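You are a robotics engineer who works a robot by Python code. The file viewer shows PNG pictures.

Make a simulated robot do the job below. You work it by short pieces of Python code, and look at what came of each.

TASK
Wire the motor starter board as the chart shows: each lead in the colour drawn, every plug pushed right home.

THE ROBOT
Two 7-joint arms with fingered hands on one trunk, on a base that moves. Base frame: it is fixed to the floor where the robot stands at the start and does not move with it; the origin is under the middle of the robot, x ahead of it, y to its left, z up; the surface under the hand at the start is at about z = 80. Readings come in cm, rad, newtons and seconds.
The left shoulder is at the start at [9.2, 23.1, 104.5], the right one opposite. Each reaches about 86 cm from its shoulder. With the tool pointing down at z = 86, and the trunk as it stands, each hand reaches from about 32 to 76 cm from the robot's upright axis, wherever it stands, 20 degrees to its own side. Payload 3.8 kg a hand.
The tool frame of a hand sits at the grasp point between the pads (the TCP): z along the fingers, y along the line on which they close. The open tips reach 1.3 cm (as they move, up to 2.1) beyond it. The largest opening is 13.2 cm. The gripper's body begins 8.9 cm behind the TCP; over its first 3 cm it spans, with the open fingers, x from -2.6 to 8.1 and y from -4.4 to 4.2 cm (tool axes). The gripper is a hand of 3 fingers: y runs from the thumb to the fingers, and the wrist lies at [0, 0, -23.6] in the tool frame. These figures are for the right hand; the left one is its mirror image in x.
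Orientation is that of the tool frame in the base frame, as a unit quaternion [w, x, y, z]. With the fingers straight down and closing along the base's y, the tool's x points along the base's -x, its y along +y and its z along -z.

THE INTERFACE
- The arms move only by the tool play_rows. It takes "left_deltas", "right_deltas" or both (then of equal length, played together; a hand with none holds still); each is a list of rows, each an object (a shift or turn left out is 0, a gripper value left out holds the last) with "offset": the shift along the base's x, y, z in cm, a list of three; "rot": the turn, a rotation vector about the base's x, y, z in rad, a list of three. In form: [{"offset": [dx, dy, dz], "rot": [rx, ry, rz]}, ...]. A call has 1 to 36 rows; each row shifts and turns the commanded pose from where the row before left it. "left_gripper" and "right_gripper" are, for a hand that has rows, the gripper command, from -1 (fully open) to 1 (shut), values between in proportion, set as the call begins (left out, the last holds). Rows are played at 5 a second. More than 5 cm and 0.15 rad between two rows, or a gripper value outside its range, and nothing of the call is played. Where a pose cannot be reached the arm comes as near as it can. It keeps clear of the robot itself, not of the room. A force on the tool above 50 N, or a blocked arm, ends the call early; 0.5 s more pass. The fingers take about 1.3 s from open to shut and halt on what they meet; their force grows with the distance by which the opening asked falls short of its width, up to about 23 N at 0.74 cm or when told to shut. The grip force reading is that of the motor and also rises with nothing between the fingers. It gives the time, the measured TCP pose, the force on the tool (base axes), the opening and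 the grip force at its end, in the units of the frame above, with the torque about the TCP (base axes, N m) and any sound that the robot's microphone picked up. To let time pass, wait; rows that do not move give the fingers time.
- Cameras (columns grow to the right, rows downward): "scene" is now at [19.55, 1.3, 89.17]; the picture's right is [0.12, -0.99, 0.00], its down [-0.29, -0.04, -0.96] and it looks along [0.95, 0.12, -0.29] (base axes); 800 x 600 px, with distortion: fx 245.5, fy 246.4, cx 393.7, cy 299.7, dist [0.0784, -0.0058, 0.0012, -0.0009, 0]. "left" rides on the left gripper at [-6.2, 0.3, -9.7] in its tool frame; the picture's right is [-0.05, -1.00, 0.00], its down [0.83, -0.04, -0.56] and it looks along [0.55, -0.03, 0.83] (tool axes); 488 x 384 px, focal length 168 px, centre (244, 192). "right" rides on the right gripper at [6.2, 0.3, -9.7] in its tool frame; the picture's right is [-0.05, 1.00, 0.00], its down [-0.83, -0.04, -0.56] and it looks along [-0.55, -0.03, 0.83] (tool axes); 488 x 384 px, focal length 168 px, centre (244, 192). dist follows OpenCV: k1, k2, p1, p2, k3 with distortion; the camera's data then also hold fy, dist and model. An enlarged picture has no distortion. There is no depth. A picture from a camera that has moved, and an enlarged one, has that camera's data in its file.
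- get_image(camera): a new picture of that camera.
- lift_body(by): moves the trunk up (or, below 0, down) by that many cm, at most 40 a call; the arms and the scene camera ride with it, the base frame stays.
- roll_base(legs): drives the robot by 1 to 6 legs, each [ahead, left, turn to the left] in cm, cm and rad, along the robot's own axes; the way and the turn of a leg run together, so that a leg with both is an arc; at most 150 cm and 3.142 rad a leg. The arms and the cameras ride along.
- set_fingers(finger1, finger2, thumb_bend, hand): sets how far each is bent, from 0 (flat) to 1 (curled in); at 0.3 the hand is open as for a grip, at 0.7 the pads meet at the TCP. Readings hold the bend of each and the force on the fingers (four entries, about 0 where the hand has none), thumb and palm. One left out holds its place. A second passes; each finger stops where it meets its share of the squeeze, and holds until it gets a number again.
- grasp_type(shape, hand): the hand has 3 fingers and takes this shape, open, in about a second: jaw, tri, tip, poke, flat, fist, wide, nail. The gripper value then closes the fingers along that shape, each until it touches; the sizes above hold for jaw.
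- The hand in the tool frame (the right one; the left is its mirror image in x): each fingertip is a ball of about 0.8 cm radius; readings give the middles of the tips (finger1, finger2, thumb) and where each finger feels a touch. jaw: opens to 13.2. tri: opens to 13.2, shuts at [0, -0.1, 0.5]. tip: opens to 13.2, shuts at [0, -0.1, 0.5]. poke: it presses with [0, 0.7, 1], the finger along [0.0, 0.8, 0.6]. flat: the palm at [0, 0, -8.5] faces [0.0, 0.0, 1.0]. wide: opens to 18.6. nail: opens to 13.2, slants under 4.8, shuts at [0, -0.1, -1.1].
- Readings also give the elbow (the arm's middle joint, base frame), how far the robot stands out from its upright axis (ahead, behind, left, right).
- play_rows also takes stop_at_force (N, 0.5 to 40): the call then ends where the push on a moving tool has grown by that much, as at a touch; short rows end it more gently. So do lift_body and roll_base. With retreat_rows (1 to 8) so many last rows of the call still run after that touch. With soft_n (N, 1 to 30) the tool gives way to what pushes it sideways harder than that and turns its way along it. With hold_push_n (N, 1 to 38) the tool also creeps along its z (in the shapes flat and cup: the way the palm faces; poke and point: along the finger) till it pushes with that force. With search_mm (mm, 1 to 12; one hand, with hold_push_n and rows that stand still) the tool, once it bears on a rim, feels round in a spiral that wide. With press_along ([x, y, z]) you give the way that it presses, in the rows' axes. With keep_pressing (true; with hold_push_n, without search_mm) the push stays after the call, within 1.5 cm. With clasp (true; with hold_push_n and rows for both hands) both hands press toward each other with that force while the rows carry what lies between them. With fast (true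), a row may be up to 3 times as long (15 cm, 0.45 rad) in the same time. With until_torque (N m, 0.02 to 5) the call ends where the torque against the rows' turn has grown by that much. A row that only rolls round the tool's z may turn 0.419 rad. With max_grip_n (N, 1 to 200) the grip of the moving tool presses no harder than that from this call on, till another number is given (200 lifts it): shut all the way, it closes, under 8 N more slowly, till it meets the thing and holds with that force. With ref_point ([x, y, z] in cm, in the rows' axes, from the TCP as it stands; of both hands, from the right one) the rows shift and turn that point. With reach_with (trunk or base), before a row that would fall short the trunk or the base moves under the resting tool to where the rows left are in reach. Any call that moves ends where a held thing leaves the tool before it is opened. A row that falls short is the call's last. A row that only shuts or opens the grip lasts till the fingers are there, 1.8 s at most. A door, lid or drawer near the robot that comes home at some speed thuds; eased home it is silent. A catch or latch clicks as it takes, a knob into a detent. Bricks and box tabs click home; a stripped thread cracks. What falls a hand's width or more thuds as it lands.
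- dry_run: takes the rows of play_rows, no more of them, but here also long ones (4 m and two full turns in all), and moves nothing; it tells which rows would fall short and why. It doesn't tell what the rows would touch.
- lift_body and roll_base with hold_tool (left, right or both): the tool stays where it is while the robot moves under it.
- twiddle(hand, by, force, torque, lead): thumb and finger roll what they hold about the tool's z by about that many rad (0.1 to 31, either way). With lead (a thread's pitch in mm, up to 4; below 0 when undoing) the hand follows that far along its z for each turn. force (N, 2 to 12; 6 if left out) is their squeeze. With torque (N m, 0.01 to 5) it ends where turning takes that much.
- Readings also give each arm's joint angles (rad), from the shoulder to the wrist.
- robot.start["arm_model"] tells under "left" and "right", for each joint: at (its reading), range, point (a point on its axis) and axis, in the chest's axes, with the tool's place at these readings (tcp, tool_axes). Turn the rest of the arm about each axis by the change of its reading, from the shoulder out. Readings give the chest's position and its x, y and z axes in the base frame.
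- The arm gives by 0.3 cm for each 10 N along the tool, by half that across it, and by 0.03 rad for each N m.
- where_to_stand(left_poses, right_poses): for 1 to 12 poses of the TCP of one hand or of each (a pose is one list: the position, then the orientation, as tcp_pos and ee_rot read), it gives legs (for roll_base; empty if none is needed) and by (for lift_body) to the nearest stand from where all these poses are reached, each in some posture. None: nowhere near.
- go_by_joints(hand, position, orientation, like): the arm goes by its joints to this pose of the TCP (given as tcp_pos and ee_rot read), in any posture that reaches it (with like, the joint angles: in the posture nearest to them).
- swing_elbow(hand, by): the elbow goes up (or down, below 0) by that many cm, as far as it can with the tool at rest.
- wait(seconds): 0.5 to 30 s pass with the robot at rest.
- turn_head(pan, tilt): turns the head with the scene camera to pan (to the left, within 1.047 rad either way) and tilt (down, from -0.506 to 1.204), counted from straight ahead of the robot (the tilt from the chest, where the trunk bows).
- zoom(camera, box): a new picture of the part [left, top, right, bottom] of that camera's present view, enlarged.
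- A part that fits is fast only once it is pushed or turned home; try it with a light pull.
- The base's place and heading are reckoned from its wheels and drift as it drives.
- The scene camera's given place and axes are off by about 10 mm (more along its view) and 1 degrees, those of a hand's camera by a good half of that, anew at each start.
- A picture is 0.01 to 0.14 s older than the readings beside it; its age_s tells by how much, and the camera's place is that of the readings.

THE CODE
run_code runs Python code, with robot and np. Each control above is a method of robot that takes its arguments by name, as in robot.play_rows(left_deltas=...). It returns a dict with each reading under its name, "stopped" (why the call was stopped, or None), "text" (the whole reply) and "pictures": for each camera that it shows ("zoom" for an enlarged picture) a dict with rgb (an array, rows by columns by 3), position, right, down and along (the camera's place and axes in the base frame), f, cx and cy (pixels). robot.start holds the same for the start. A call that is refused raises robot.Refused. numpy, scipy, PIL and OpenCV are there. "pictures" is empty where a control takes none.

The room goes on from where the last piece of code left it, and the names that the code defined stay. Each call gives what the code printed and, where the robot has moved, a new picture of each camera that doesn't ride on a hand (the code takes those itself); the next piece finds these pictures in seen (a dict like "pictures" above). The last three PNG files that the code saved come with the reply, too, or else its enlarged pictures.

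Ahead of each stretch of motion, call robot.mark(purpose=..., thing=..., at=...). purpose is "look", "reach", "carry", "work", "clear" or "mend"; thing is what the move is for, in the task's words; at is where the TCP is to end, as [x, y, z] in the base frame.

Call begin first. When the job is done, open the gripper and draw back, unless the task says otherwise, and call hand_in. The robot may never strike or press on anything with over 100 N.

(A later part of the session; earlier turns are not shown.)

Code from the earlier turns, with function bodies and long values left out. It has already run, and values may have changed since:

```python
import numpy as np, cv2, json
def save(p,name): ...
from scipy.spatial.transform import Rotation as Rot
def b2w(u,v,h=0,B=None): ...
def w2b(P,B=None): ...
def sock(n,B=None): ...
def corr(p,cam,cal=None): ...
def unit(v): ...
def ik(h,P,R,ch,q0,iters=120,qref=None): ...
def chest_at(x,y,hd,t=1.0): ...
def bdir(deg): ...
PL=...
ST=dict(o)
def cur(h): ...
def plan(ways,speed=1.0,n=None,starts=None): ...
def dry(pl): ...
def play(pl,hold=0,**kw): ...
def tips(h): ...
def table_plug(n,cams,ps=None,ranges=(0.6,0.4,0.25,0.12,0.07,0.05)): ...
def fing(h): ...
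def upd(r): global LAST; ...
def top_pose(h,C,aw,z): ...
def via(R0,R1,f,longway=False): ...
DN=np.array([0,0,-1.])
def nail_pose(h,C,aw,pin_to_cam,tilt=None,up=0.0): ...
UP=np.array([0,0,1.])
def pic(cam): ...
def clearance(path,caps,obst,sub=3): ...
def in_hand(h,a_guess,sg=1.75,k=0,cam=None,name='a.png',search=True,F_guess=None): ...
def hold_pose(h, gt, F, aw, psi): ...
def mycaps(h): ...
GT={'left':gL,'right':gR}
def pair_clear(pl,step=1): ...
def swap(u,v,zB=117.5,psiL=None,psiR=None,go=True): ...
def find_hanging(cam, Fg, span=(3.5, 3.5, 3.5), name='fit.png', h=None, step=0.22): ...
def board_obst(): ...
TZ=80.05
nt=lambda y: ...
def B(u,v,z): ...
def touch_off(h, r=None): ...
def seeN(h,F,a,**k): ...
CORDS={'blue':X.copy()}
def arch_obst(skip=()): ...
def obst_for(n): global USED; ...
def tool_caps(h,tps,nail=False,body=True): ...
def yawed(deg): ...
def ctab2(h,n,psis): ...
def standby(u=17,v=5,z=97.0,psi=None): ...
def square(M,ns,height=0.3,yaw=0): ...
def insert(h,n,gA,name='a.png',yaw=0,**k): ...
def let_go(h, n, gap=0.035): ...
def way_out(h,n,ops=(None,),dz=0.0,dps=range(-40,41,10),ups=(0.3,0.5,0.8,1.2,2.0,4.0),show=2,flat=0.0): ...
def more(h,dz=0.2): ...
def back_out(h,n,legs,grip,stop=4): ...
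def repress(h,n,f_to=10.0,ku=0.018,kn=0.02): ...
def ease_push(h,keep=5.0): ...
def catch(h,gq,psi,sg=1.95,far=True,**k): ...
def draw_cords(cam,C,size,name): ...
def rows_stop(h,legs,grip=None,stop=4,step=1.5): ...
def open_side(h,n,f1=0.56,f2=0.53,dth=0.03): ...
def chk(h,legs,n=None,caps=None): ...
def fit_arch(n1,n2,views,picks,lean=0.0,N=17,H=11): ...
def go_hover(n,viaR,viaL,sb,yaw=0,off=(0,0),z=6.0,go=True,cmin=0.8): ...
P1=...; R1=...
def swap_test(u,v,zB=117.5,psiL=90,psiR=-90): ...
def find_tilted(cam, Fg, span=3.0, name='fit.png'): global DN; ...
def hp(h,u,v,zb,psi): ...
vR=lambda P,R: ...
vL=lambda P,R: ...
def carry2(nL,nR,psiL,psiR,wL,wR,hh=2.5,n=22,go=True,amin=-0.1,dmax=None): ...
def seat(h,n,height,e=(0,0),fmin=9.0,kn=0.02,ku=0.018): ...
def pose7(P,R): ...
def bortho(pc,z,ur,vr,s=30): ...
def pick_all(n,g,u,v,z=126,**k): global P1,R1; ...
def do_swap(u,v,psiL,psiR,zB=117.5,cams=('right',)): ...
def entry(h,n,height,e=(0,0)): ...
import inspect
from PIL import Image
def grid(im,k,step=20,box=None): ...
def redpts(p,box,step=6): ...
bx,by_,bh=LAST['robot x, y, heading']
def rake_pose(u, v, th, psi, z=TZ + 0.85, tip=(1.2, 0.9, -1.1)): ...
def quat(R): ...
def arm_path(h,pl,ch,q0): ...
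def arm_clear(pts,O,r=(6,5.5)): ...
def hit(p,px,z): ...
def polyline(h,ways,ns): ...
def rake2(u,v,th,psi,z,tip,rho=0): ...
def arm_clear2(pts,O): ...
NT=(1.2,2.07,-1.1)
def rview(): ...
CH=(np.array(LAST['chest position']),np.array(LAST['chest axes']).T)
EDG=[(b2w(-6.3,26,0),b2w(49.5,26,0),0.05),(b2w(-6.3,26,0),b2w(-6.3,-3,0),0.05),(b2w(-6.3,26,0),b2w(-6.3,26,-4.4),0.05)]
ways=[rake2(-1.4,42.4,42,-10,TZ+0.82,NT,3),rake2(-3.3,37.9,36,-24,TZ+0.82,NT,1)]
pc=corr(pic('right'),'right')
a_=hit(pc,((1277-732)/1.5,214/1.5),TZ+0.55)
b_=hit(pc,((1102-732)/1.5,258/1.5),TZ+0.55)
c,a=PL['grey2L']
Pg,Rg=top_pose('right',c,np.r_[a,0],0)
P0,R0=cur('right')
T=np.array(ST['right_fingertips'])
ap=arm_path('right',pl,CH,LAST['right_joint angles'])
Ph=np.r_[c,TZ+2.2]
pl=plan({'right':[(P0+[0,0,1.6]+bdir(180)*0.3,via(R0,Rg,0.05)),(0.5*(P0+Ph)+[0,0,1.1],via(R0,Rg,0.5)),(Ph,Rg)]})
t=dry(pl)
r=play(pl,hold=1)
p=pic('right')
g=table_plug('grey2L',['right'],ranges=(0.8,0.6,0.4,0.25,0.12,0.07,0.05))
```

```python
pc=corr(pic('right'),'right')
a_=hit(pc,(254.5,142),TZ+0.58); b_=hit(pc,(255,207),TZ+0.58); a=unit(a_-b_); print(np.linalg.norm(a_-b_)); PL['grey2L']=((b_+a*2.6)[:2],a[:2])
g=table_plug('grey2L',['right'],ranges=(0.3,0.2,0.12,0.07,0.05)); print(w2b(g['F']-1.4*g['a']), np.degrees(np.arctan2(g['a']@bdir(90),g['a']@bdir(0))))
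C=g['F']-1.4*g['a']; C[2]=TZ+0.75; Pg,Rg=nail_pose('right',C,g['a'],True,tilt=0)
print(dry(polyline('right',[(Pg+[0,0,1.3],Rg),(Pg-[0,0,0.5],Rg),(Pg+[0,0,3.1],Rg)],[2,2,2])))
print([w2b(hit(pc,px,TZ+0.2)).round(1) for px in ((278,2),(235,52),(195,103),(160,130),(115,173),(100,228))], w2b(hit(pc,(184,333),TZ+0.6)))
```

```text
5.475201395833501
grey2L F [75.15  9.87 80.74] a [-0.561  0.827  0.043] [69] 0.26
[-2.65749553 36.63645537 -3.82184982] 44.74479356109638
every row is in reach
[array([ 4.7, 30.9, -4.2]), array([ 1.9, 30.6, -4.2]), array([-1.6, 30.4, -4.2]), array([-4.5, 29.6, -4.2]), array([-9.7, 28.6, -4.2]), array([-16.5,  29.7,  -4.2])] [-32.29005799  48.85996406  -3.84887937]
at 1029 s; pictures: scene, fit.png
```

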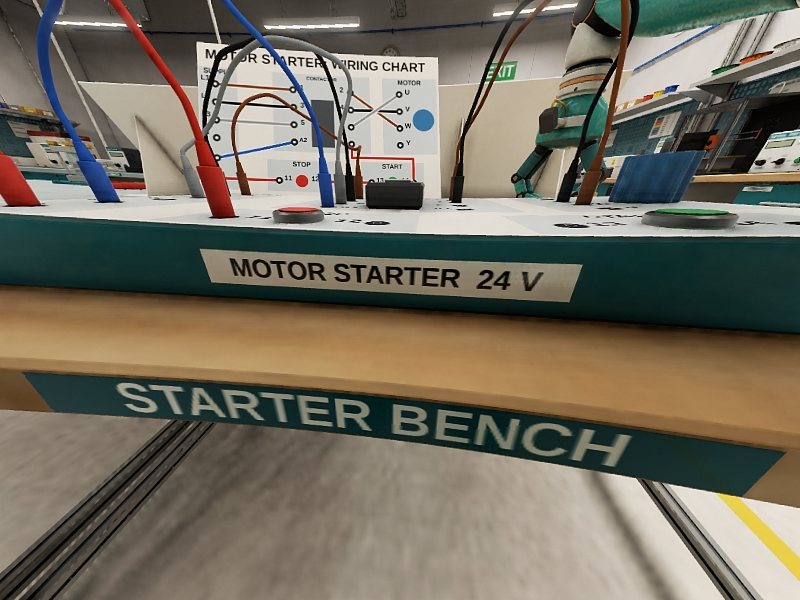

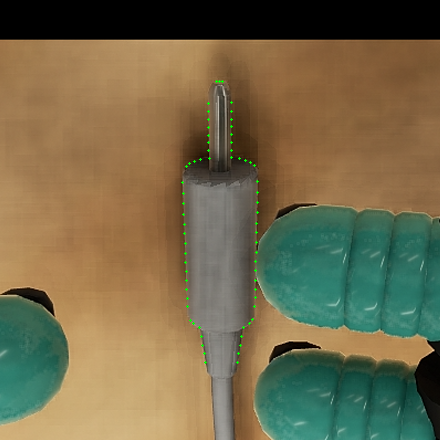

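```python
ok=pick_all('grey2L',g,12.5,0); print(ok)
```

```text
right at [75.77  8.75 80.9 ] off [-0.23 -0.   -0.03] ang 0.35 F [-0.7, -0.2, 0.1] q [ 1.98  0.62 -0.82  0.56  1.14 -1.74 -0.47]
['stops so far: 1, the hardest at 54 N']
grey2L F [75.21 10.02 80.88] a [-0.558  0.828  0.06 ] [69] 0.14
corr [-0.    0.01 -1.27] plug z 0.75 [[1.24, 1.87, -1.07], [-1.17, 1.95, -1.1], [0.0, -1.98, -1.22]]
STOPPED stopped in row 8 (right hand): the force on the tool changed by as much as was asked; the commanded pose now lies on the row's line, as far along as the tool got
right at [75.7   8.73 79.72] off [-0.36 -0.17  0.51] ang 0.49 F [-0.2, -0.1, 1.2] q [ 1.96  0.62 -0.82  0.58  1.13 -1.73 -0.44]
['stops so far: 1, the hardest at 54 N', "stopped in row 8 (right hand): the force on the tool changed by as much as was asked; the commanded pose now lies on the row's line, as far along as the tool got"]
right tips [[1.24, 1.87, -1.07], [-1.17, 1.95, -1.1], [0.0, -1.98, -1.22]] bend [0.69, 0.69, 0.52] forces [0.5, 0.0, 0.0, 0.0, 0.0, 0.1] touch [[1.22, 1.78, -0.26], None, None] F [-0.2, -0.1, 1.2] grip 0.0
tips over bench [0.8  0.83 0.97]
plug centre in tool [-0.03 -0.   -1.01]
None 0.79
right tips [[1.2, 0.98, -1.18], [-1.14, 0.96, -1.18], [0.01, -1.28, -1.32]] bend [0.74, 0.74, 0.9] forces [5.9, 5.6, 0.1, 0.1, 11.0, 0.0] touch [[1.21, 0.55, -1.03], [-1.17, 0.46, -0.97], [-0.02, -0.69, -1.09]] F [0.34, -0.25, 2.11] grip 14.3
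None
right tips [[1.2, 0.98, -1.18], [-1.14, 0.96, -1.18], [0.01, -1.28, -1.32]] bend [0.74, 0.74, 0.9] forces [5.0, 4.8, 0.0, 0.0, 9.9, 0.0] touch [[1.22, 0.51, -1.02], [-1.11, 0.53, -1.02], [-0.04, -0.73, -1.08]] F [0.8, 0.8, -0.2] grip 14.3
touch offsets [0.16, 0.16, 0.24]
True
at 1036 s; pictures: scene, fit.png, a.png, b.png
```

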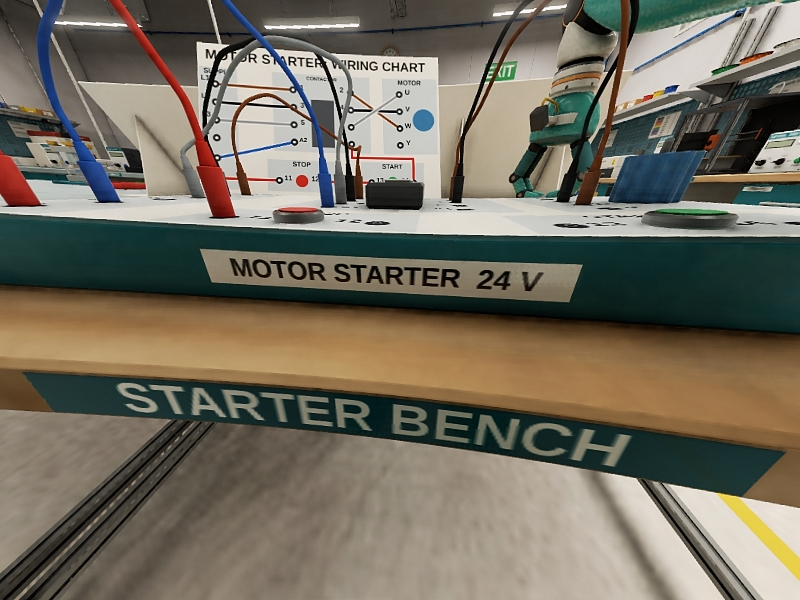

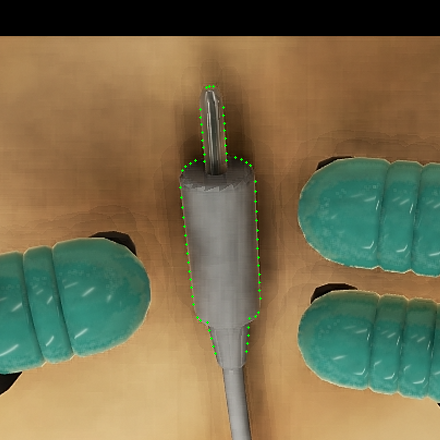

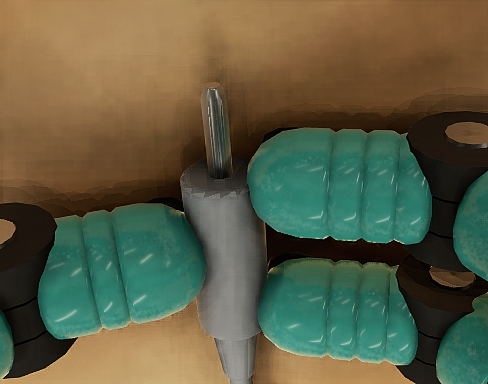

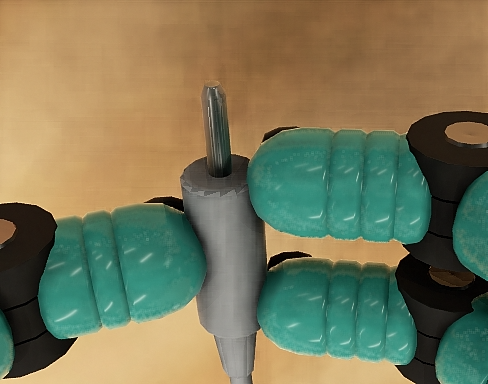

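```python
ims=[]
for box in ([0,130,134,230],[160,130,294,230],[290,130,424,230],[420,130,554,230],[520,130,654,230]):
    Z=robot.zoom(camera='scene',box=box)['pictures']['zoom']; im=np.asarray(Z['rgb']).astype(np.uint8); ims.append((255*(im/255.)**0.7).astype(np.uint8)[150:])
print(ims[0].shape)
Image.fromarray(np.vstack([np.hstack(ims[:2]),np.hstack([ims[2],ims[4]])])).save('a.png')
```

```text
(452, 800, 3)
at 1036 s; pictures: a.png
```

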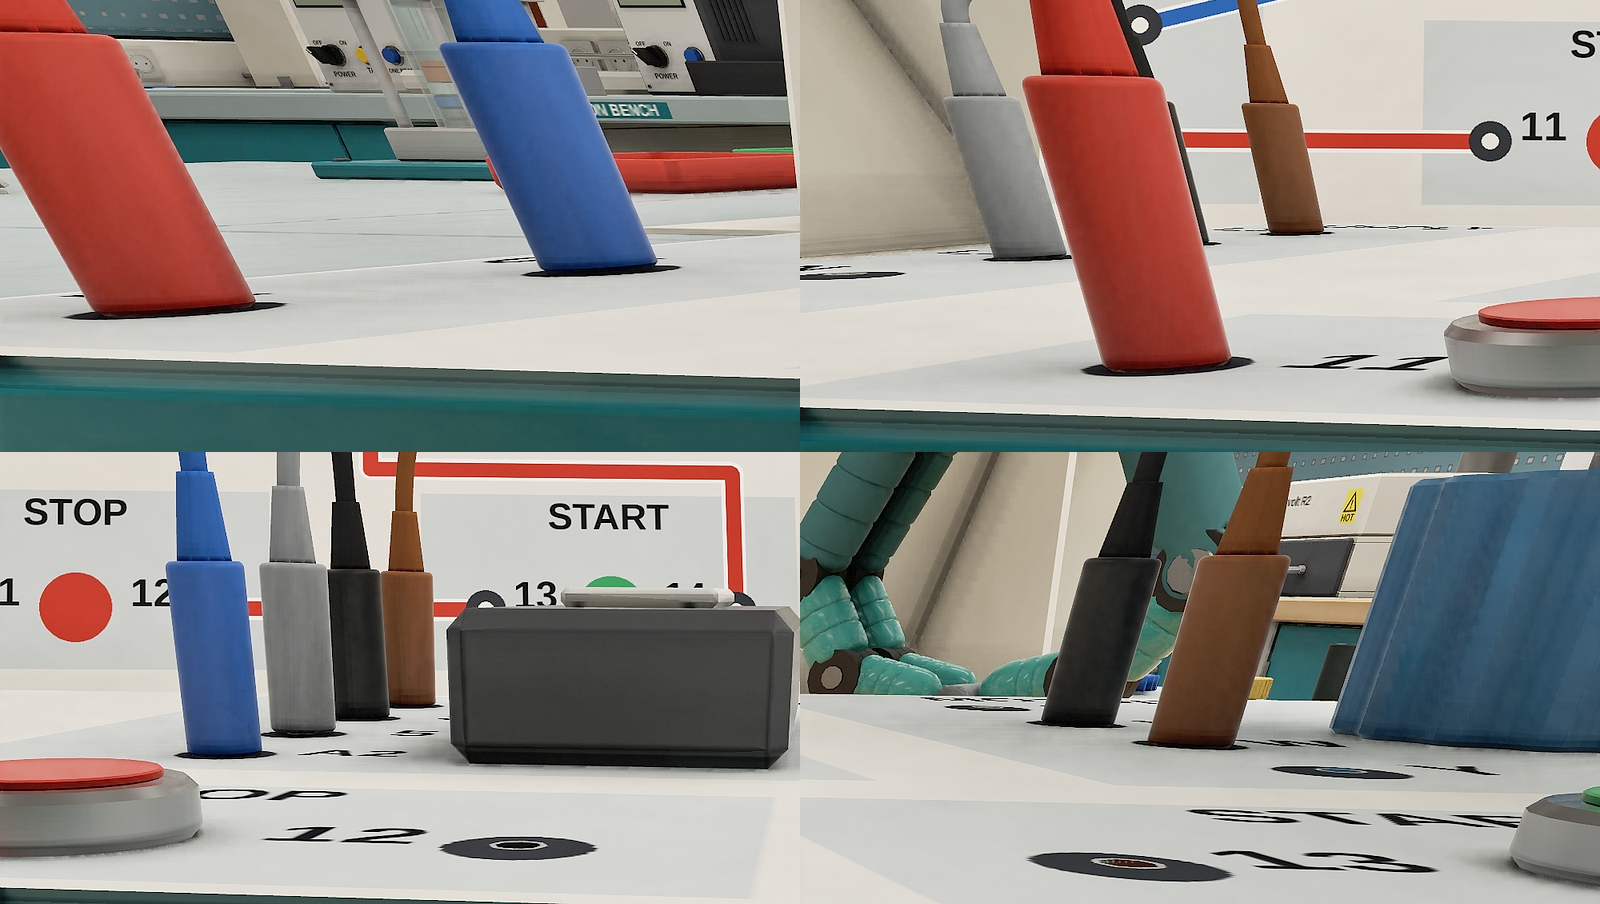

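```python
P0,R0=cur('right'); Rm=rake_pose(0,0,45,0)[1]
Pm=B(-17,35,103)
pl=plan({'right':[(B(-5,36,89),via(R0,Rm,0.25)),(B(-11,36,97),via(R0,Rm,0.65)),(Pm,Rm)]},n=15); t=dry(pl); print(t,clearance(pl['right'],mycaps('right'),arch_obst()+board_obst()))
ap=arm_path('right',pl,CH,LAST['right_joint angles']); print([round(arm_clear2(a_[3],arch_obst()+board_obst()),1) for a_ in ap[::3]])
print(ik('right',Pm+[0,0,16],Rm,chest_at(bx,by_,bh,1),ap[-1][0])[:3])
assert 'every row' in t
robot.mark(purpose='carry',thing='grey lead: lift it off the bench',at=[float(x) for x in Pm+[0,0,16]])
r=play(pl); assert not r['stopped']; fing('right')
r=upd(robot.lift_body(by=16,hold_tool='left')); print(r['stopped'],r['trunk travel left (down, up)'],r['chest position'],w2b(cur('right')[0]).round(1)); fing('right')
save(pic('right'),'a.png')
```

```text
every row is in reach (9.7, {'row': np.float64(0.0), 'cap': 17, 'ob': 114})
[6.7, 11.9, 16.2, 19.7, 23.2, 24.5]
(array([ 1.7152291 ,  1.23391404, -1.1540666 ,  1.31531445,  1.35701553,
       -1.14957017, -1.03541525]), np.float64(2.396591822736176e-06), np.float64(0.8575598289423263))
right at [ 71.3   -5.   102.94] off [-0.27  0.05 -0.06] ang 0.35 F [-0.5, 0.3, 0.0] q [ 1.76  1.36 -0.58  1.6   1.16 -1.46 -0.99]
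['stops so far: 1, the hardest at 54 N']
right tips [[1.18, 1.01, -1.08], [-1.24, 0.89, -1.17], [-0.01, -1.45, -1.23]] bend [0.74, 0.74, 0.57] forces [5.0, 5.1, 0.0, 0.0, 10.6, 0.0] touch [[1.2, 0.42, -1.01], [-1.08, 0.42, -0.99], [-0.08, -0.8, -1.0]] F [-0.5, 0.3, 0.0] grip 14.3
None [-47.2, 0.9] [8.72, 42.02, 117.67] [-17.   35.   34.2]
right tips [[1.18, 1.01, -1.08], [-1.23, 0.94, -1.16], [0.01, -1.24, -1.23]] bend [0.74, 0.74, 0.58] forces [5.7, 5.4, 0.0, 0.1, 11.5, 0.0] touch [[1.18, 0.4, -0.88], [-1.15, 0.43, -0.85], [-0.05, -0.74, -0.98]] F [-0.4, -0.6, 0.0] grip 14.3
at 1043 s; pictures: scene, a.png
```

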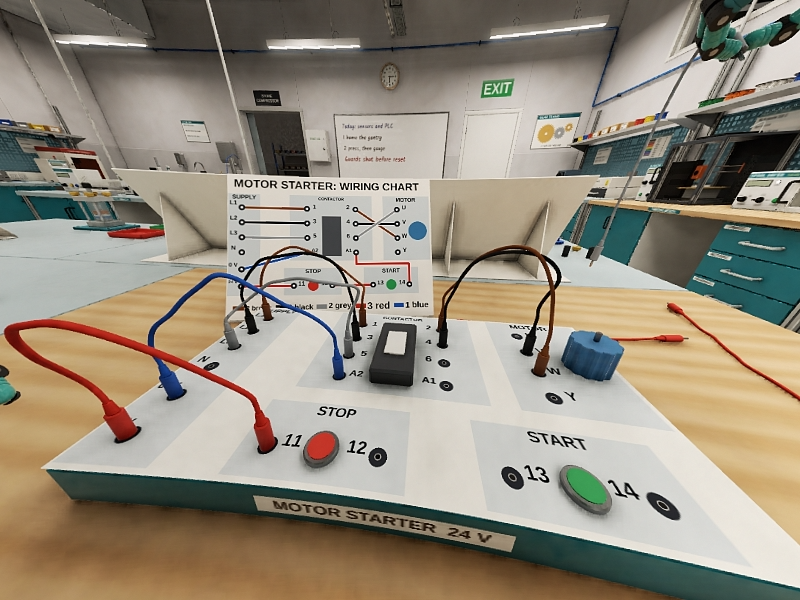

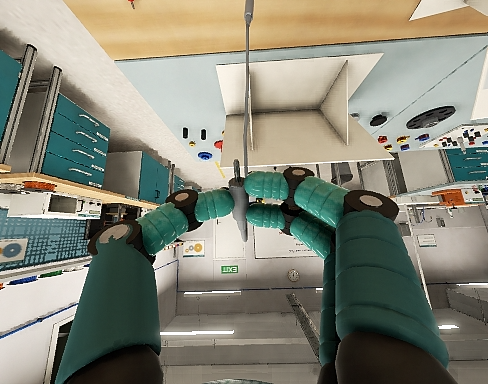

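```python
P0,R0=cur('right'); Pl0,Rl0=cur('left'); Ps,Rs=standby(17,4)
wR=[(B(-18,20,123.5),via(R0,R1,0.3)),(B(-14,5,126),via(R0,R1,0.7)),(B(0,-1,126.5),via(R0,R1,0.95)),(P1,R1)]
wL=[(B(55,-2,98),via(Rl0,Rs,0.2)),(B(50,0,105),via(Rl0,Rs,0.5)),(B(36,3,106),Rs),(Ps,Rs)]
pl=plan({'right':wR,'left':wL},n=32); t=dry(pl); print(w2b(Ps).round(1),t,pair_clear(pl),clearance(pl['left'],mycaps('left'),arch_obst()),clearance(pl['left'],mycaps('left'),board_obst()))
assert 'every row' in t and clearance(pl['left'],mycaps('left'),arch_obst())[0]>1.5
robot.mark(purpose='carry',thing='grey lead: bring its hanging plug to the left hand',at=[float(x) for x in P1])
r=play(pl,left_gripper=0.6); fing('right')
r=upd(robot.wait(seconds=2.5)); fing('right')
gq=find_hanging('scene',B(17,4.5,97.2),span=(4,2.5,4)); print(w2b(gq['F']),gq['a'])
g=seeN('left',gq['F'],gq['a'],sp=0.5,cams=('left','scene')); print(w2b(g['F']),g['a'])
```

```text
[22.6  0.4 17.5] every row is in reach (15.92, 32) (5.11, {'row': np.float64(23.7), 'cap': 10, 'ob': 25}) (5.26, {'row': np.float64(0.0), 'cap': 5, 'ob': 45})
right at [ 42.85  30.81 126.37] off [-0.06  0.17  0.37] ang 0.37 F [-0.3, 0.0, -0.4] q [ 1.73  1.02 -0.48  2.04  1.94 -1.62 -0.79]
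left at [ 45.42  40.59 102.2 ] off [0.17 0.13 0.17] ang 0.21 F [-0.6, 0.8, -0.5] q [ 1.26  1.17 -0.84  2.36 -1.58  1.13  2.12]
['stops so far: 1, the hardest at 54 N']
right tips [[1.18, 1.01, -1.08], [-1.23, 0.94, -1.16], [0.01, -1.24, -1.23]] bend [0.74, 0.74, 0.89] forces [5.4, 5.2, 0.1, 0.0, 10.5, 0.1] touch [[1.18, 0.43, -0.93], [-1.05, 0.44, -0.97], [-0.03, -0.81, -0.93]] F [-0.3, 0.0, -0.4] grip 14.0
right tips [[1.18, 1.01, -1.08], [-1.23, 0.94, -1.16], [0.01, -1.24, -1.23]] bend [0.74, 0.74, 0.89] forces [5.5, 5.0, 0.0, 0.0, 10.5, 0.0] touch [[1.24, 0.39, -1.04], [-1.13, 0.45, -0.96], [0.0, -0.66, -1.0]] F [0.15, -0.08, -0.3] grip 14.3
scene finds F [48.53 35.21 97.75] board [18.1  4.6 13.2] a [-0.014  0.072 -0.997] [71] 0.22 score 50 True
[18.07469361  4.6390405  13.24631395] [-0.0142428   0.07177815 -0.99731893]
left ['left', 'scene'] F [48.27 35.01 97.84] a [-0.011  0.064 -0.998] [73, 73] 0.44 score 57 vs own view -0.12
  own lateral shift [ 0.01 -0.02  0.02] 0.49
[17.80167372  4.43135969 13.35206824] [-0.0090999   0.05774207 -0.99829006]
at 1055 s; pictures: scene, fit.png, a.png
```

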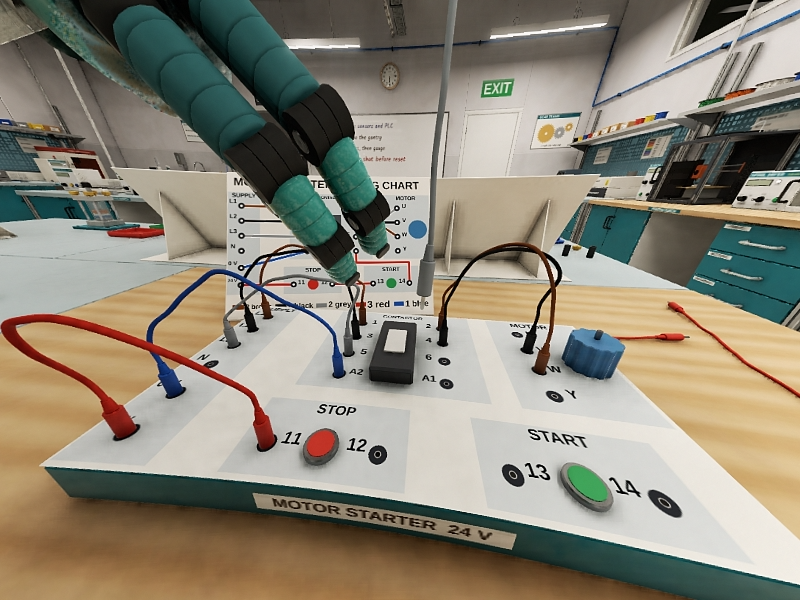

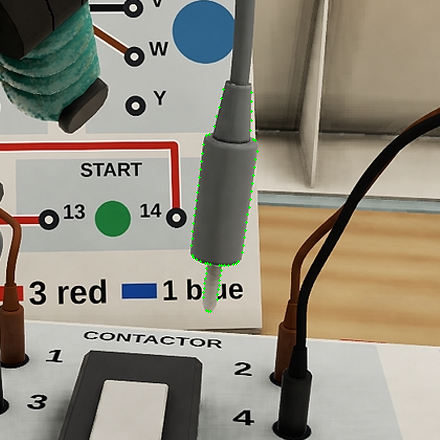

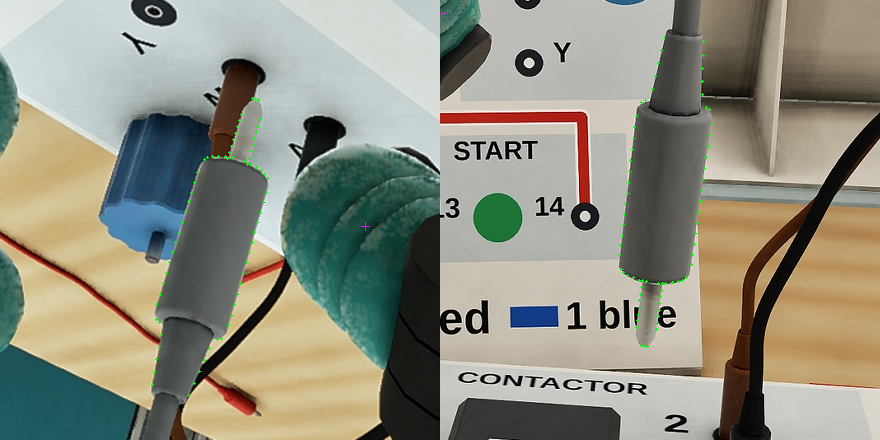

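```python
g,ok=catch('left',g,88,sg=1.9,wown=0.4); print(ok); fing('right')
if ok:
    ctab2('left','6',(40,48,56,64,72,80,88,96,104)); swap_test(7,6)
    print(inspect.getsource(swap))
```

```text
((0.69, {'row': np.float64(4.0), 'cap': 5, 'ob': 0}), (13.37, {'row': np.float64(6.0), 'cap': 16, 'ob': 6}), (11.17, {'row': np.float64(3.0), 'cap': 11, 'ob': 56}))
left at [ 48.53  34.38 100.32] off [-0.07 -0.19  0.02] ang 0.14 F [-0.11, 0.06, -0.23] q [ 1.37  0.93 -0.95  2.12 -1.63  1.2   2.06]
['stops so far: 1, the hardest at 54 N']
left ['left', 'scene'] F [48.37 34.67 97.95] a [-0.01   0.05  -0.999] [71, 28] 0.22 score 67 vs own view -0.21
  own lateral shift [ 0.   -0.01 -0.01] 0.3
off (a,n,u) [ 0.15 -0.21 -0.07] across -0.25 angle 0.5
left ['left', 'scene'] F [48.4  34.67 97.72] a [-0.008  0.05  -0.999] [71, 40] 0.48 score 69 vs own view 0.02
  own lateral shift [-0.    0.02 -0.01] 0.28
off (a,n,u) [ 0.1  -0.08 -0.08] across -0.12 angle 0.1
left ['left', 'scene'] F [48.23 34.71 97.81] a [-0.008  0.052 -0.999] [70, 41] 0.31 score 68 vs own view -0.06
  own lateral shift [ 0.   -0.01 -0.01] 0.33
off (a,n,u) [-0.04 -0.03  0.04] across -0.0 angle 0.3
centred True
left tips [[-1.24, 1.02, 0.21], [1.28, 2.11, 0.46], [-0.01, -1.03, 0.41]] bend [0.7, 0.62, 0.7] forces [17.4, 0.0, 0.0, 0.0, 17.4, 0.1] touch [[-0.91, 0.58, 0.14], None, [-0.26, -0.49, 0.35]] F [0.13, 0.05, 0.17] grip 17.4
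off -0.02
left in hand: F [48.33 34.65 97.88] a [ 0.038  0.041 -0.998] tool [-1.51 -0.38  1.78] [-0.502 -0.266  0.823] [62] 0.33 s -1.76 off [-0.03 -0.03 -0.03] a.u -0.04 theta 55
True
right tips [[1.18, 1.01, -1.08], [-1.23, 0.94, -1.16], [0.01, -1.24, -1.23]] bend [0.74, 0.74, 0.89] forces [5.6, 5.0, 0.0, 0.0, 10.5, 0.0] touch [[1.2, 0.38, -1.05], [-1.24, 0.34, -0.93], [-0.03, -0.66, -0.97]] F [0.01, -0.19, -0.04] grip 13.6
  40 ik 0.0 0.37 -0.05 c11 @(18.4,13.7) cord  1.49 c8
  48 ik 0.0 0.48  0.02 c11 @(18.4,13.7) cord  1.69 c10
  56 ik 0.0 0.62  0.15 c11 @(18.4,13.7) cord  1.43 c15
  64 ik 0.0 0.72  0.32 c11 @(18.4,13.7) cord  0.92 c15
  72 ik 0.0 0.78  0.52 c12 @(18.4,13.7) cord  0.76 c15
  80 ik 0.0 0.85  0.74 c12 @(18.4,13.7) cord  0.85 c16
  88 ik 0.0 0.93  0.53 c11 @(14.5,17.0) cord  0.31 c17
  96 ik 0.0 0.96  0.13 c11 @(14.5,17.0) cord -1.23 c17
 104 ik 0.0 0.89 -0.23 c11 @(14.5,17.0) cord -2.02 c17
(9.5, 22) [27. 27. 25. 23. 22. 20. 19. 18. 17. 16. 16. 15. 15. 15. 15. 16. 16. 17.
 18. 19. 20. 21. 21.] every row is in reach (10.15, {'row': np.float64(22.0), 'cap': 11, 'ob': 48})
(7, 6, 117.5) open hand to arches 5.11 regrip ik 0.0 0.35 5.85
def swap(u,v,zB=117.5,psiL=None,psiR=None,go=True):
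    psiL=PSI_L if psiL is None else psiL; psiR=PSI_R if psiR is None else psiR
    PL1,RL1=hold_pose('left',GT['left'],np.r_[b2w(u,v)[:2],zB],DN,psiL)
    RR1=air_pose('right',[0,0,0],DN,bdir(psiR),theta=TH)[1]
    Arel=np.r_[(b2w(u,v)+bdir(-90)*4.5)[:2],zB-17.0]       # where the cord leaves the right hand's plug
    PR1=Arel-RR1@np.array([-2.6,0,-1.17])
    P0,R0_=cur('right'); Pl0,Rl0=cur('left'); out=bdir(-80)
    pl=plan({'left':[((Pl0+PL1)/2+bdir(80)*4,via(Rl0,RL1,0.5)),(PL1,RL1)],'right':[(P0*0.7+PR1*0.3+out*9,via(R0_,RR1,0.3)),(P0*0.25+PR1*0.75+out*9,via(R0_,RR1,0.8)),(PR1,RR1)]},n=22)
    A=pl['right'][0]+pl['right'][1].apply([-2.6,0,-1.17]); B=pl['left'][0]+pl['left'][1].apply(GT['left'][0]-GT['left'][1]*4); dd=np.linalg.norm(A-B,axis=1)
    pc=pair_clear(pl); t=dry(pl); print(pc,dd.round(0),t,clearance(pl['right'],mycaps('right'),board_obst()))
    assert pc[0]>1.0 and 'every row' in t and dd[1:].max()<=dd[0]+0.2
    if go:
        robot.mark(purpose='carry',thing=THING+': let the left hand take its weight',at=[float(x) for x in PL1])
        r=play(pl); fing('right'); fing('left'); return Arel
at 1060 s; pictures: scene, a.png, b.png
```

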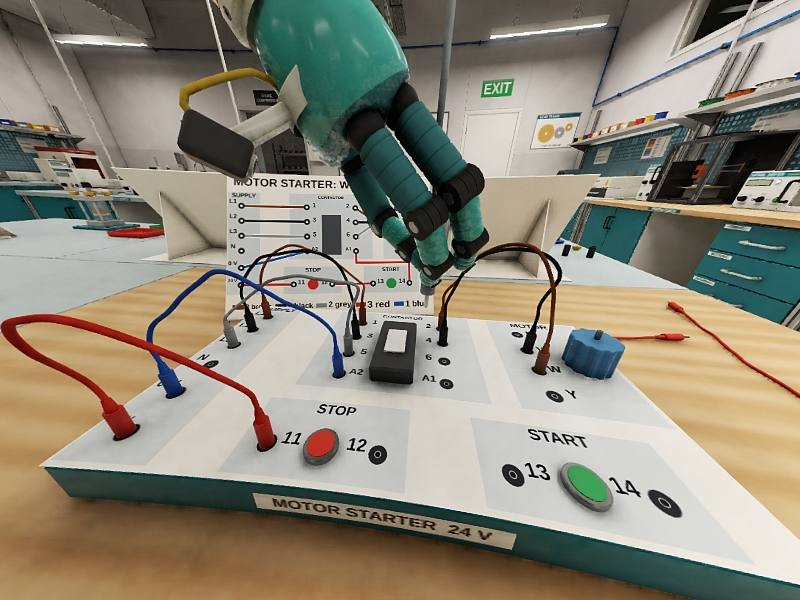

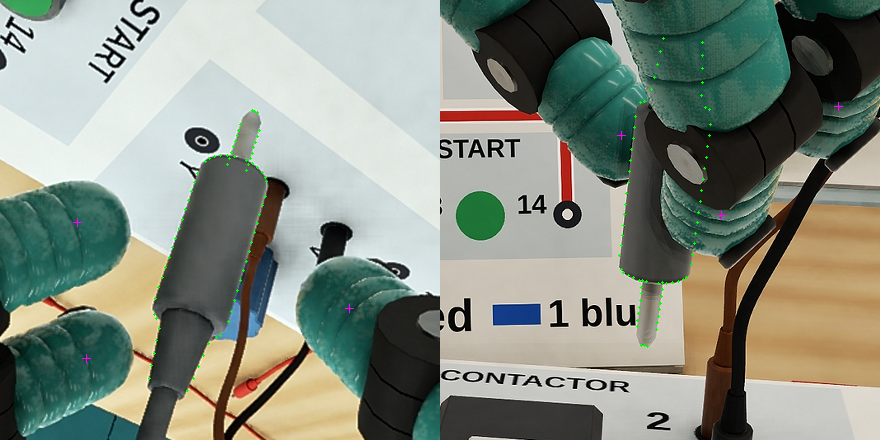

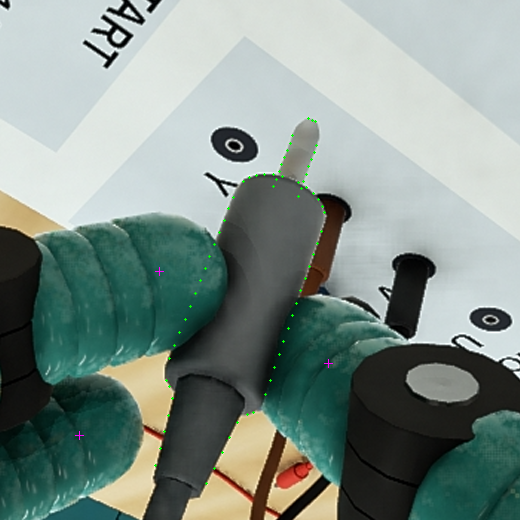

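```python
gA=do_swap(7,6,85,-90)
for k in ('black1','brown1'): print(k,np.array([w2b(y) for y in CORDS[k]]).round(1).tolist())
```

```text
(9.44, 22) [27. 27. 25. 23. 22. 20. 19. 18. 17. 16. 16. 15. 15. 15. 15. 16. 16. 17.
 18. 19. 20. 21. 21.] every row is in reach (10.15, {'row': np.float64(22.0), 'cap': 11, 'ob': 48})
left at [ 47.93  23.7  119.83] off [-0.15 -0.11  0.01] ang 0.57 F [-0.2, 0.4, 0.0] q [ 1.82  0.65 -0.86  1.65 -1.34  1.4   2.05]
right at [45.37 18.89 97.97] off [-0.08  0.03 -0.19] ang 0.1 F [0.6, -0.9, -0.2] q [ 0.72  1.11 -0.35  2.15  1.63 -1.38 -1.58]
['stops so far: 1, the hardest at 54 N']
right tips [[1.18, 1.01, -1.08], [-1.23, 0.94, -1.16], [0.01, -1.24, -1.23]] bend [0.74, 0.74, 0.89] forces [5.1, 5.5, 0.0, 0.1, 10.3, 0.0] touch [[1.17, 0.48, -0.95], [-1.26, 0.36, -1.04], [0.02, -0.73, -0.93]] F [0.6, -0.9, -0.2] grip 13.7
left tips [[-1.26, 1.06, 0.34], [1.28, 2.11, 0.46], [0.09, -0.82, 0.38]] bend [0.69, 0.62, 0.7] forces [17.0, 0.1, 0.0, 0.0, 17.0, 0.0] touch [[-0.9, 0.76, 0.33], None, [-0.27, -0.33, 0.36]] F [-0.2, 0.4, 0.0] grip 16.8
left tips [[-1.26, 1.06, 0.34], [1.28, 2.11, 0.46], [0.09, -0.82, 0.38]] bend [0.69, 0.62, 0.7] forces [17.0, 0.0, 0.1, 0.0, 17.1, 0.0] touch [[-0.9, 0.69, 0.31], None, [-0.31, -0.28, 0.45]] F [-0.02, -0.15, -0.3] grip 17.0
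-0.08139420917170032
right finds [ 3.7  3.8 10. ] [-0.13  0.17 -0.98] 45 0.31
right ['right', 'scene'] F [45.01 21.22 94.48] a [-0.132  0.172 -0.976] [69, 46] 0.37 score 56 vs own view -0.09
  own lateral shift [ 0.    0.01 -0.01] 0.31
[3.66924481 3.88340477 9.97464388]
black1 [[14.5, 17.0, 4.0], [14.5, 16.8, 5.8], [14.2, 16.5, 7.6], [13.8, 16.1, 9.4], [13.4, 15.6, 11.1], [12.8, 14.8, 12.7], [11.7, 14.1, 14.0], [10.1, 13.7, 14.7], [8.3, 13.5, 15.0], [6.4, 13.7, 14.9], [4.8, 14.0, 14.0], [3.6, 14.5, 12.8], [2.9, 15.1, 11.2], [3.0, 15.8, 9.5], [3.2, 16.4, 7.7], [3.1, 16.8, 5.9], [3.0, 17.0, 4.0]]
brown1 [[14.5, 21.0, 4.0], [14.5, 21.1, 5.8], [14.0, 20.5, 7.5], [13.3, 19.6, 8.9], [12.6, 18.8, 10.4], [12.0, 17.9, 11.9], [11.2, 17.0, 13.3], [10.1, 16.0, 14.4], [8.8, 15.0, 15.2], [7.3, 14.0, 15.4], [5.9, 13.4, 14.5], [4.9, 13.1, 13.0], [4.3, 12.9, 11.3], [3.8, 12.9, 9.5], [3.4, 12.9, 7.7], [3.1, 12.9, 5.8], [3.0, 13.0, 4.0]]
at 1075 s; pictures: scene, fit.png, c.png
```

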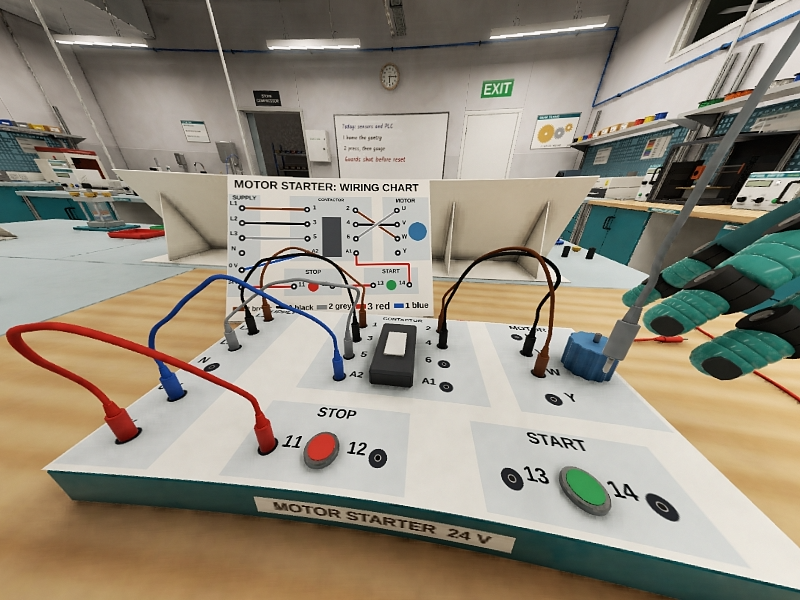

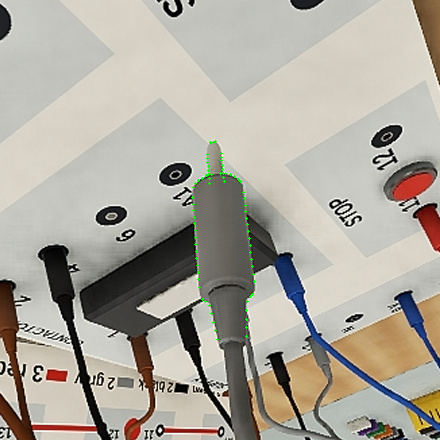

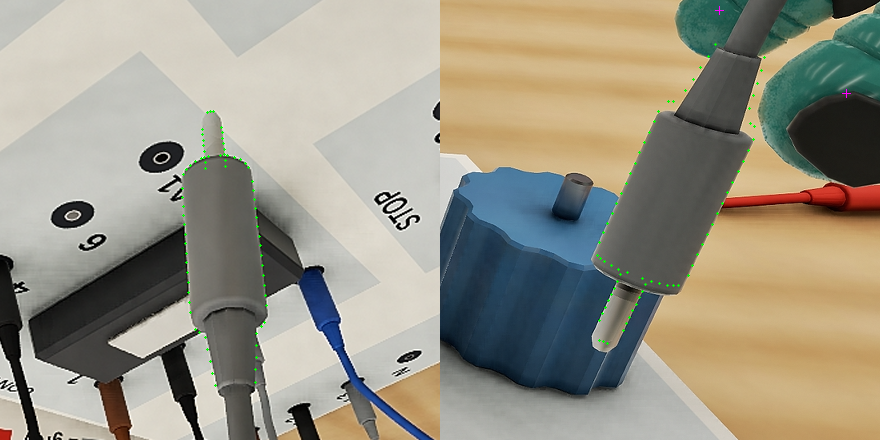

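```python
g,ok=catch('right',gA,-90,sg=1.9,far=False,cams=('right',)); print(ok); fing('left'); print(touch_off('left'))
if ok: ctab2('right','U',(-25,-35,-45,-60,-75,-90,-100,-107,-115,-125))
```

```text
((1.97, {'row': np.float64(0.0), 'cap': 5, 'ob': 2}), (9.1, {'row': np.float64(0.0), 'cap': 19, 'ob': 5}), (3.82, {'row': np.float64(6.0), 'cap': 10, 'ob': 48}))
right at [45.43 20.67 96.57] off [-0.3  -0.28 -0.3 ] ang 0.29 F [0.07, 0.13, 0.25] q [ 0.7   1.03 -0.36  2.02  1.75 -1.37 -1.61]
['stops so far: 1, the hardest at 54 N']
right ['right'] F [45.19 21.29 94.2 ] a [-0.137  0.162 -0.977] [71] 0.35 score 60 vs own view 0.0
off (a,n,u) [ 0.16 -0.27 -0.12] across -0.33 angle 0.4
right ['right'] F [45.09 21.36 94.3 ] a [-0.139  0.161 -0.977] [71] 0.36 score 61 vs own view 0.0
off (a,n,u) [ 0.09 -0.03 -0.01] across -0.03 angle 0.5
centred True
right tips [[1.26, 0.89, 0.07], [-1.23, 2.08, 0.46], [0.02, -0.98, 0.48]] bend [0.71, 0.62, 0.7] forces [18.9, 0.1, 0.0, 0.0, 18.9, 0.0] touch [[0.94, 0.5, 0.23], None, [0.36, -0.5, 0.44]] F [0.12, 0.13, -0.24] grip 19.0
off -0.11
right in hand: F [44.94 21.36 94.42] a [-0.211  0.156 -0.965] tool [ 1.73 -0.24  1.84] [ 0.587 -0.18   0.79 ] [60] 0.32 s -1.91 off [ 0.06 -0.09 -0.07] a.u 0.03 theta 52
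True
left tips [[-1.2, 1.18, 0.31], [1.28, 2.11, 0.46], [0.06, -0.79, 0.39]] bend [0.68, 0.62, 0.71] forces [16.9, 0.0, 0.1, 0.0, 16.9, 0.0] touch [[-0.85, 0.87, 0.34], None, [-0.31, -0.16, 0.3]] F [-0.05, 0.05, -0.28] grip 16.9
-0.1332246129340172
 -25 ik 0.0 0.67  0.53 c2  @( 3.0,17.0) cord -1.66 c15
 -35 ik 0.0 0.72 -0.12 c2  @( 3.0,17.0) cord -1.43 c4
 -45 ik 0.0 0.79 -0.75 c2  @( 3.0,17.0) cord -1.40 c3
 -60 ik 0.0 0.91 -0.88 c2  @( 3.0,17.0) cord -0.68 c2
 -75 ik 0.0 0.79 -0.04 c2  @( 3.0,17.0) cord -0.61 c8
 -90 ik 0.0 0.58  0.01 c7  @( 3.0,17.0) cord -0.12 c7
-100 ik 0.0 0.35 -0.26 c7  @( 3.0,17.0) cord -0.13 c7
-107 ik 0.0 0.20 -0.43 c6  @( 3.0,17.0) cord -0.24 c6
-115 ik 0.4 0.03 -0.47 c6  @( 3.0,17.0) cord -0.26 c6
-125 ik 6.5 0.03 -0.22 c6  @( 3.0,17.0) cord -0.01 c6
at 1089 s; pictures: scene, a.png, b.png
```

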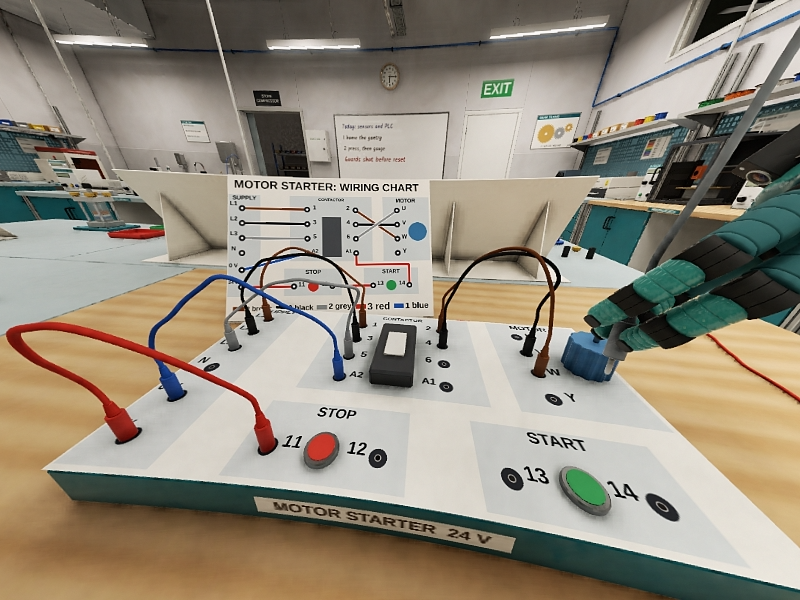

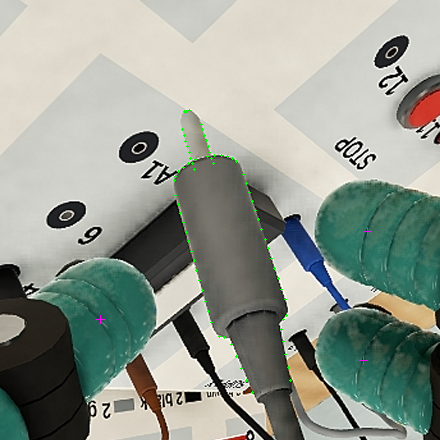

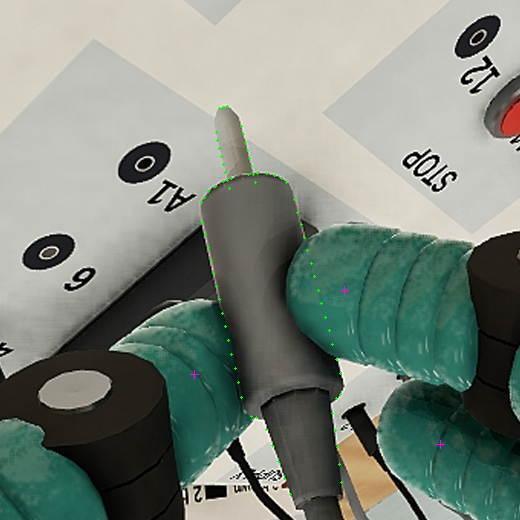

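```python
O,AO=obst_for('U')
def percap(path,caps,O):
    return [clearance(path,[c],O,2)[0] for c in caps]
for y2 in (2.08,1.5,1.1):
    T=[list(t) for t in ST['right_fingertips']]; T[1][1]=y2; cp=tool_caps('right',T)
    for psi in (-78,-82,-86,-90,-95,-100):
        P,R=hold_pose('right',GT['right'],sock('U'),DN,psi); path=(np.array([P,P+UP*2,P+UP*5,P+UP*10]),Rot.from_matrix([R]*4))
        c=percap(path,cp,O); a=percap(path,cp,AO)
        print(y2,psi,'f1',min(c[:5]),min(a[:5]),'f2',min(c[5:10]),min(a[5:10]),'th',min(c[10:15]),min(a[10:15]),'body',min(c[15:]),min(a[15:]))
```

```text
2.08 -78 f1 0.11 0.22 f2 0.44 -0.55 th 3.74 4.11 body 2.4 3.52
2.08 -82 f1 0.26 0.4 f2 0.29 -0.41 th 3.74 4.11 body 2.7 3.88
2.08 -86 f1 0.41 0.55 f2 0.15 -0.23 th 3.73 4.1 body 3.07 4.22
2.08 -90 f1 0.58 0.72 f2 0.01 -0.12 th 3.72 4.09 body 3.48 4.56
2.08 -95 f1 0.8 0.93 f2 -0.14 -0.13 th 3.69 4.06 body 4.06 4.96
2.08 -100 f1 1.03 1.16 f2 -0.26 -0.13 th 3.66 4.03 body 4.69 5.35
1.5 -78 f1 0.11 0.22 f2 0.6 -0.24 th 3.74 4.11 body 2.4 3.52
1.5 -82 f1 0.26 0.4 f2 0.5 -0.1 th 3.74 4.11 body 2.7 3.88
1.5 -86 f1 0.41 0.55 f2 0.41 0.07 th 3.73 4.1 body 3.07 4.22
1.5 -90 f1 0.58 0.72 f2 0.33 0.26 th 3.72 4.09 body 3.48 4.56
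1.5 -95 f1 0.8 0.93 f2 0.26 0.33 th 3.69 4.06 body 4.06 4.96
1.5 -100 f1 1.03 1.16 f2 0.2 0.36 th 3.66 4.03 body 4.69 5.35
1.1 -78 f1 0.11 0.22 f2 0.75 -0.02 th 3.74 4.11 body 2.4 3.52
1.1 -82 f1 0.26 0.4 f2 0.69 0.12 th 3.74 4.11 body 2.7 3.88
1.1 -86 f1 0.41 0.55 f2 0.64 0.28 th 3.73 4.1 body 3.07 4.22
1.1 -90 f1 0.58 0.72 f2 0.59 0.46 th 3.72 4.09 body 3.48 4.56
1.1 -95 f1 0.8 0.93 f2 0.55 0.64 th 3.69 4.06 body 4.06 4.96
1.1 -100 f1 1.03 1.16 f2 0.53 0.69 th 3.66 4.03 body 4.69 5.35
at 1089 s; pictures: none, as the robot has not moved
```

```python
own=lambda h:mycaps(h)+[(GT[h][0]+GT[h][1]*1.3,GT[h][0]-GT[h][1]*3,0.6)]
AO=arch_obst(); O=board_obst()
best=[]
for ps in (72,78,84):
  for du,dv in ((0,0),(0,-2),(-1,-2),(-2,-3),(-3,-4),(-1,-4),(1,-3),(-2,-5)):
    for h1 in (4.5,6):
      W=[(14.5+du,13+dv,20,ps),(14.5+du,13+dv,10,ps),(14.5+du*0.6,13+dv*0.6,h1,ps),(14.5,13,2.5,ps)]
      X=[hp('left',*w) for w in W]; path=(np.array([x[0] for x in X]),Rot.from_matrix([x[1] for x in X]))
      a=clearance(path,own('left'),AO,6); o=clearance(path,own('left'),O,4); best.append((min(a[0],o[0]),ps,du,dv,h1,a,o[0]))
best.sort(key=lambda z:-z[0])
for b in best[:10]: print(b)
```

```text
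(1.51, 72, 0, -2, 4.5, (1.51, {'row': np.float64(3.0), 'cap': 11, 'ob': 46}), 1.53)
(1.51, 72, 0, -2, 6, (1.51, {'row': np.float64(3.0), 'cap': 11, 'ob': 46}), 1.53)
(1.51, 72, -1, -2, 4.5, (1.51, {'row': np.float64(3.0), 'cap': 11, 'ob': 46}), 1.53)
(1.51, 72, -1, -2, 6, (1.51, {'row': np.float64(3.0), 'cap': 11, 'ob': 46}), 1.53)
(1.51, 72, -2, -3, 4.5, (1.51, {'row': np.float64(3.0), 'cap': 11, 'ob': 46}), 1.53)
(1.51, 72, -2, -3, 6, (1.51, {'row': np.float64(3.0), 'cap': 11, 'ob': 46}), 1.53)
(1.51, 72, -3, -4, 4.5, (1.51, {'row': np.float64(3.0), 'cap': 11, 'ob': 46}), 1.53)
(1.51, 72, -3, -4, 6, (1.51, {'row': np.float64(3.0), 'cap': 11, 'ob': 46}), 1.53)
(1.51, 72, -1, -4, 4.5, (1.51, {'row': np.float64(3.0), 'cap': 11, 'ob': 46}), 1.53)
(1.51, 72, -1, -4, 6, (1.51, {'row': np.float64(3.0), 'cap': 11, 'ob': 46}), 1.53)
at 1089 s; pictures: none, as the robot has not moved
```

```python
robot.mark(purpose='carry',thing='grey lead to sockets 6 and U',at=[float(x) for x in hp('right',3,21,2.5,-93)[0]])
r=upd(robot.set_fingers(finger2=0.665,hand='right')); fing('right'); print(touch_off('right'),touch_off('left'))
wL=[(10,7,29,83),(13,9.5,22,80),(14.5,11,14,78),(14.5,11.3,9,78),(14.5,12.3,5,78)]
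wR=[(-1,8,13,-90),(-2,15,14,-91),(0,21,12,-93),(2.5,21.8,8,-93),(3,21.3,5,-93)]
pl=carry2('6','U',78,-93,wL,wR,go=False,n=30)
pic('right'); gh=in_hand('right',cur('right')[1]@GT['right'][1],sg=1.9,name='b.png')
```

```text
right tips [[1.16, 0.33, -0.08], [-1.16, 1.48, 0.49], [0.0, -1.49, 0.53]] bend [0.73, 0.66, 0.69] forces [11.0, 0.0, 0.0, 0.0, 11.0, 0.0] touch [[0.83, 0.05, 0.15], None, [0.27, -1.02, 0.29]] F [-0.01, -0.08, 0.1] grip 11.3
-0.1773564920650935 -0.03469555013652246
(8.54, 30) [24. 23. 23. 22. 21. 20. 19. 18. 18. 17. 17. 17. 17. 17. 17. 17. 17. 17.
 17. 17. 17. 17. 17. 16. 16. 15. 15. 15. 14. 14. 14.] every row is in reach {'left': ((1.28, {'row': np.float64(30.0), 'cap': 11, 'ob': 43}), (1.21, {'row': np.float64(30.0), 'cap': 11, 'ob': 46})), 'right': ((1.49, {'row': np.float64(30.0), 'cap': 1, 'ob': 52}), (0.83, {'row': np.float64(30.0), 'cap': 7, 'ob': 59}))}
right in hand: F [44.89 21.12 94.42] a [-0.315  0.139 -0.939] tool [ 1.87 -0.35  1.67] [ 0.655 -0.106  0.748] [53] 0.21 s -1.9 off [-0.01 -0.38 -0.04] a.u 0.05 theta 48
at 1091 s; pictures: scene, b.png
```

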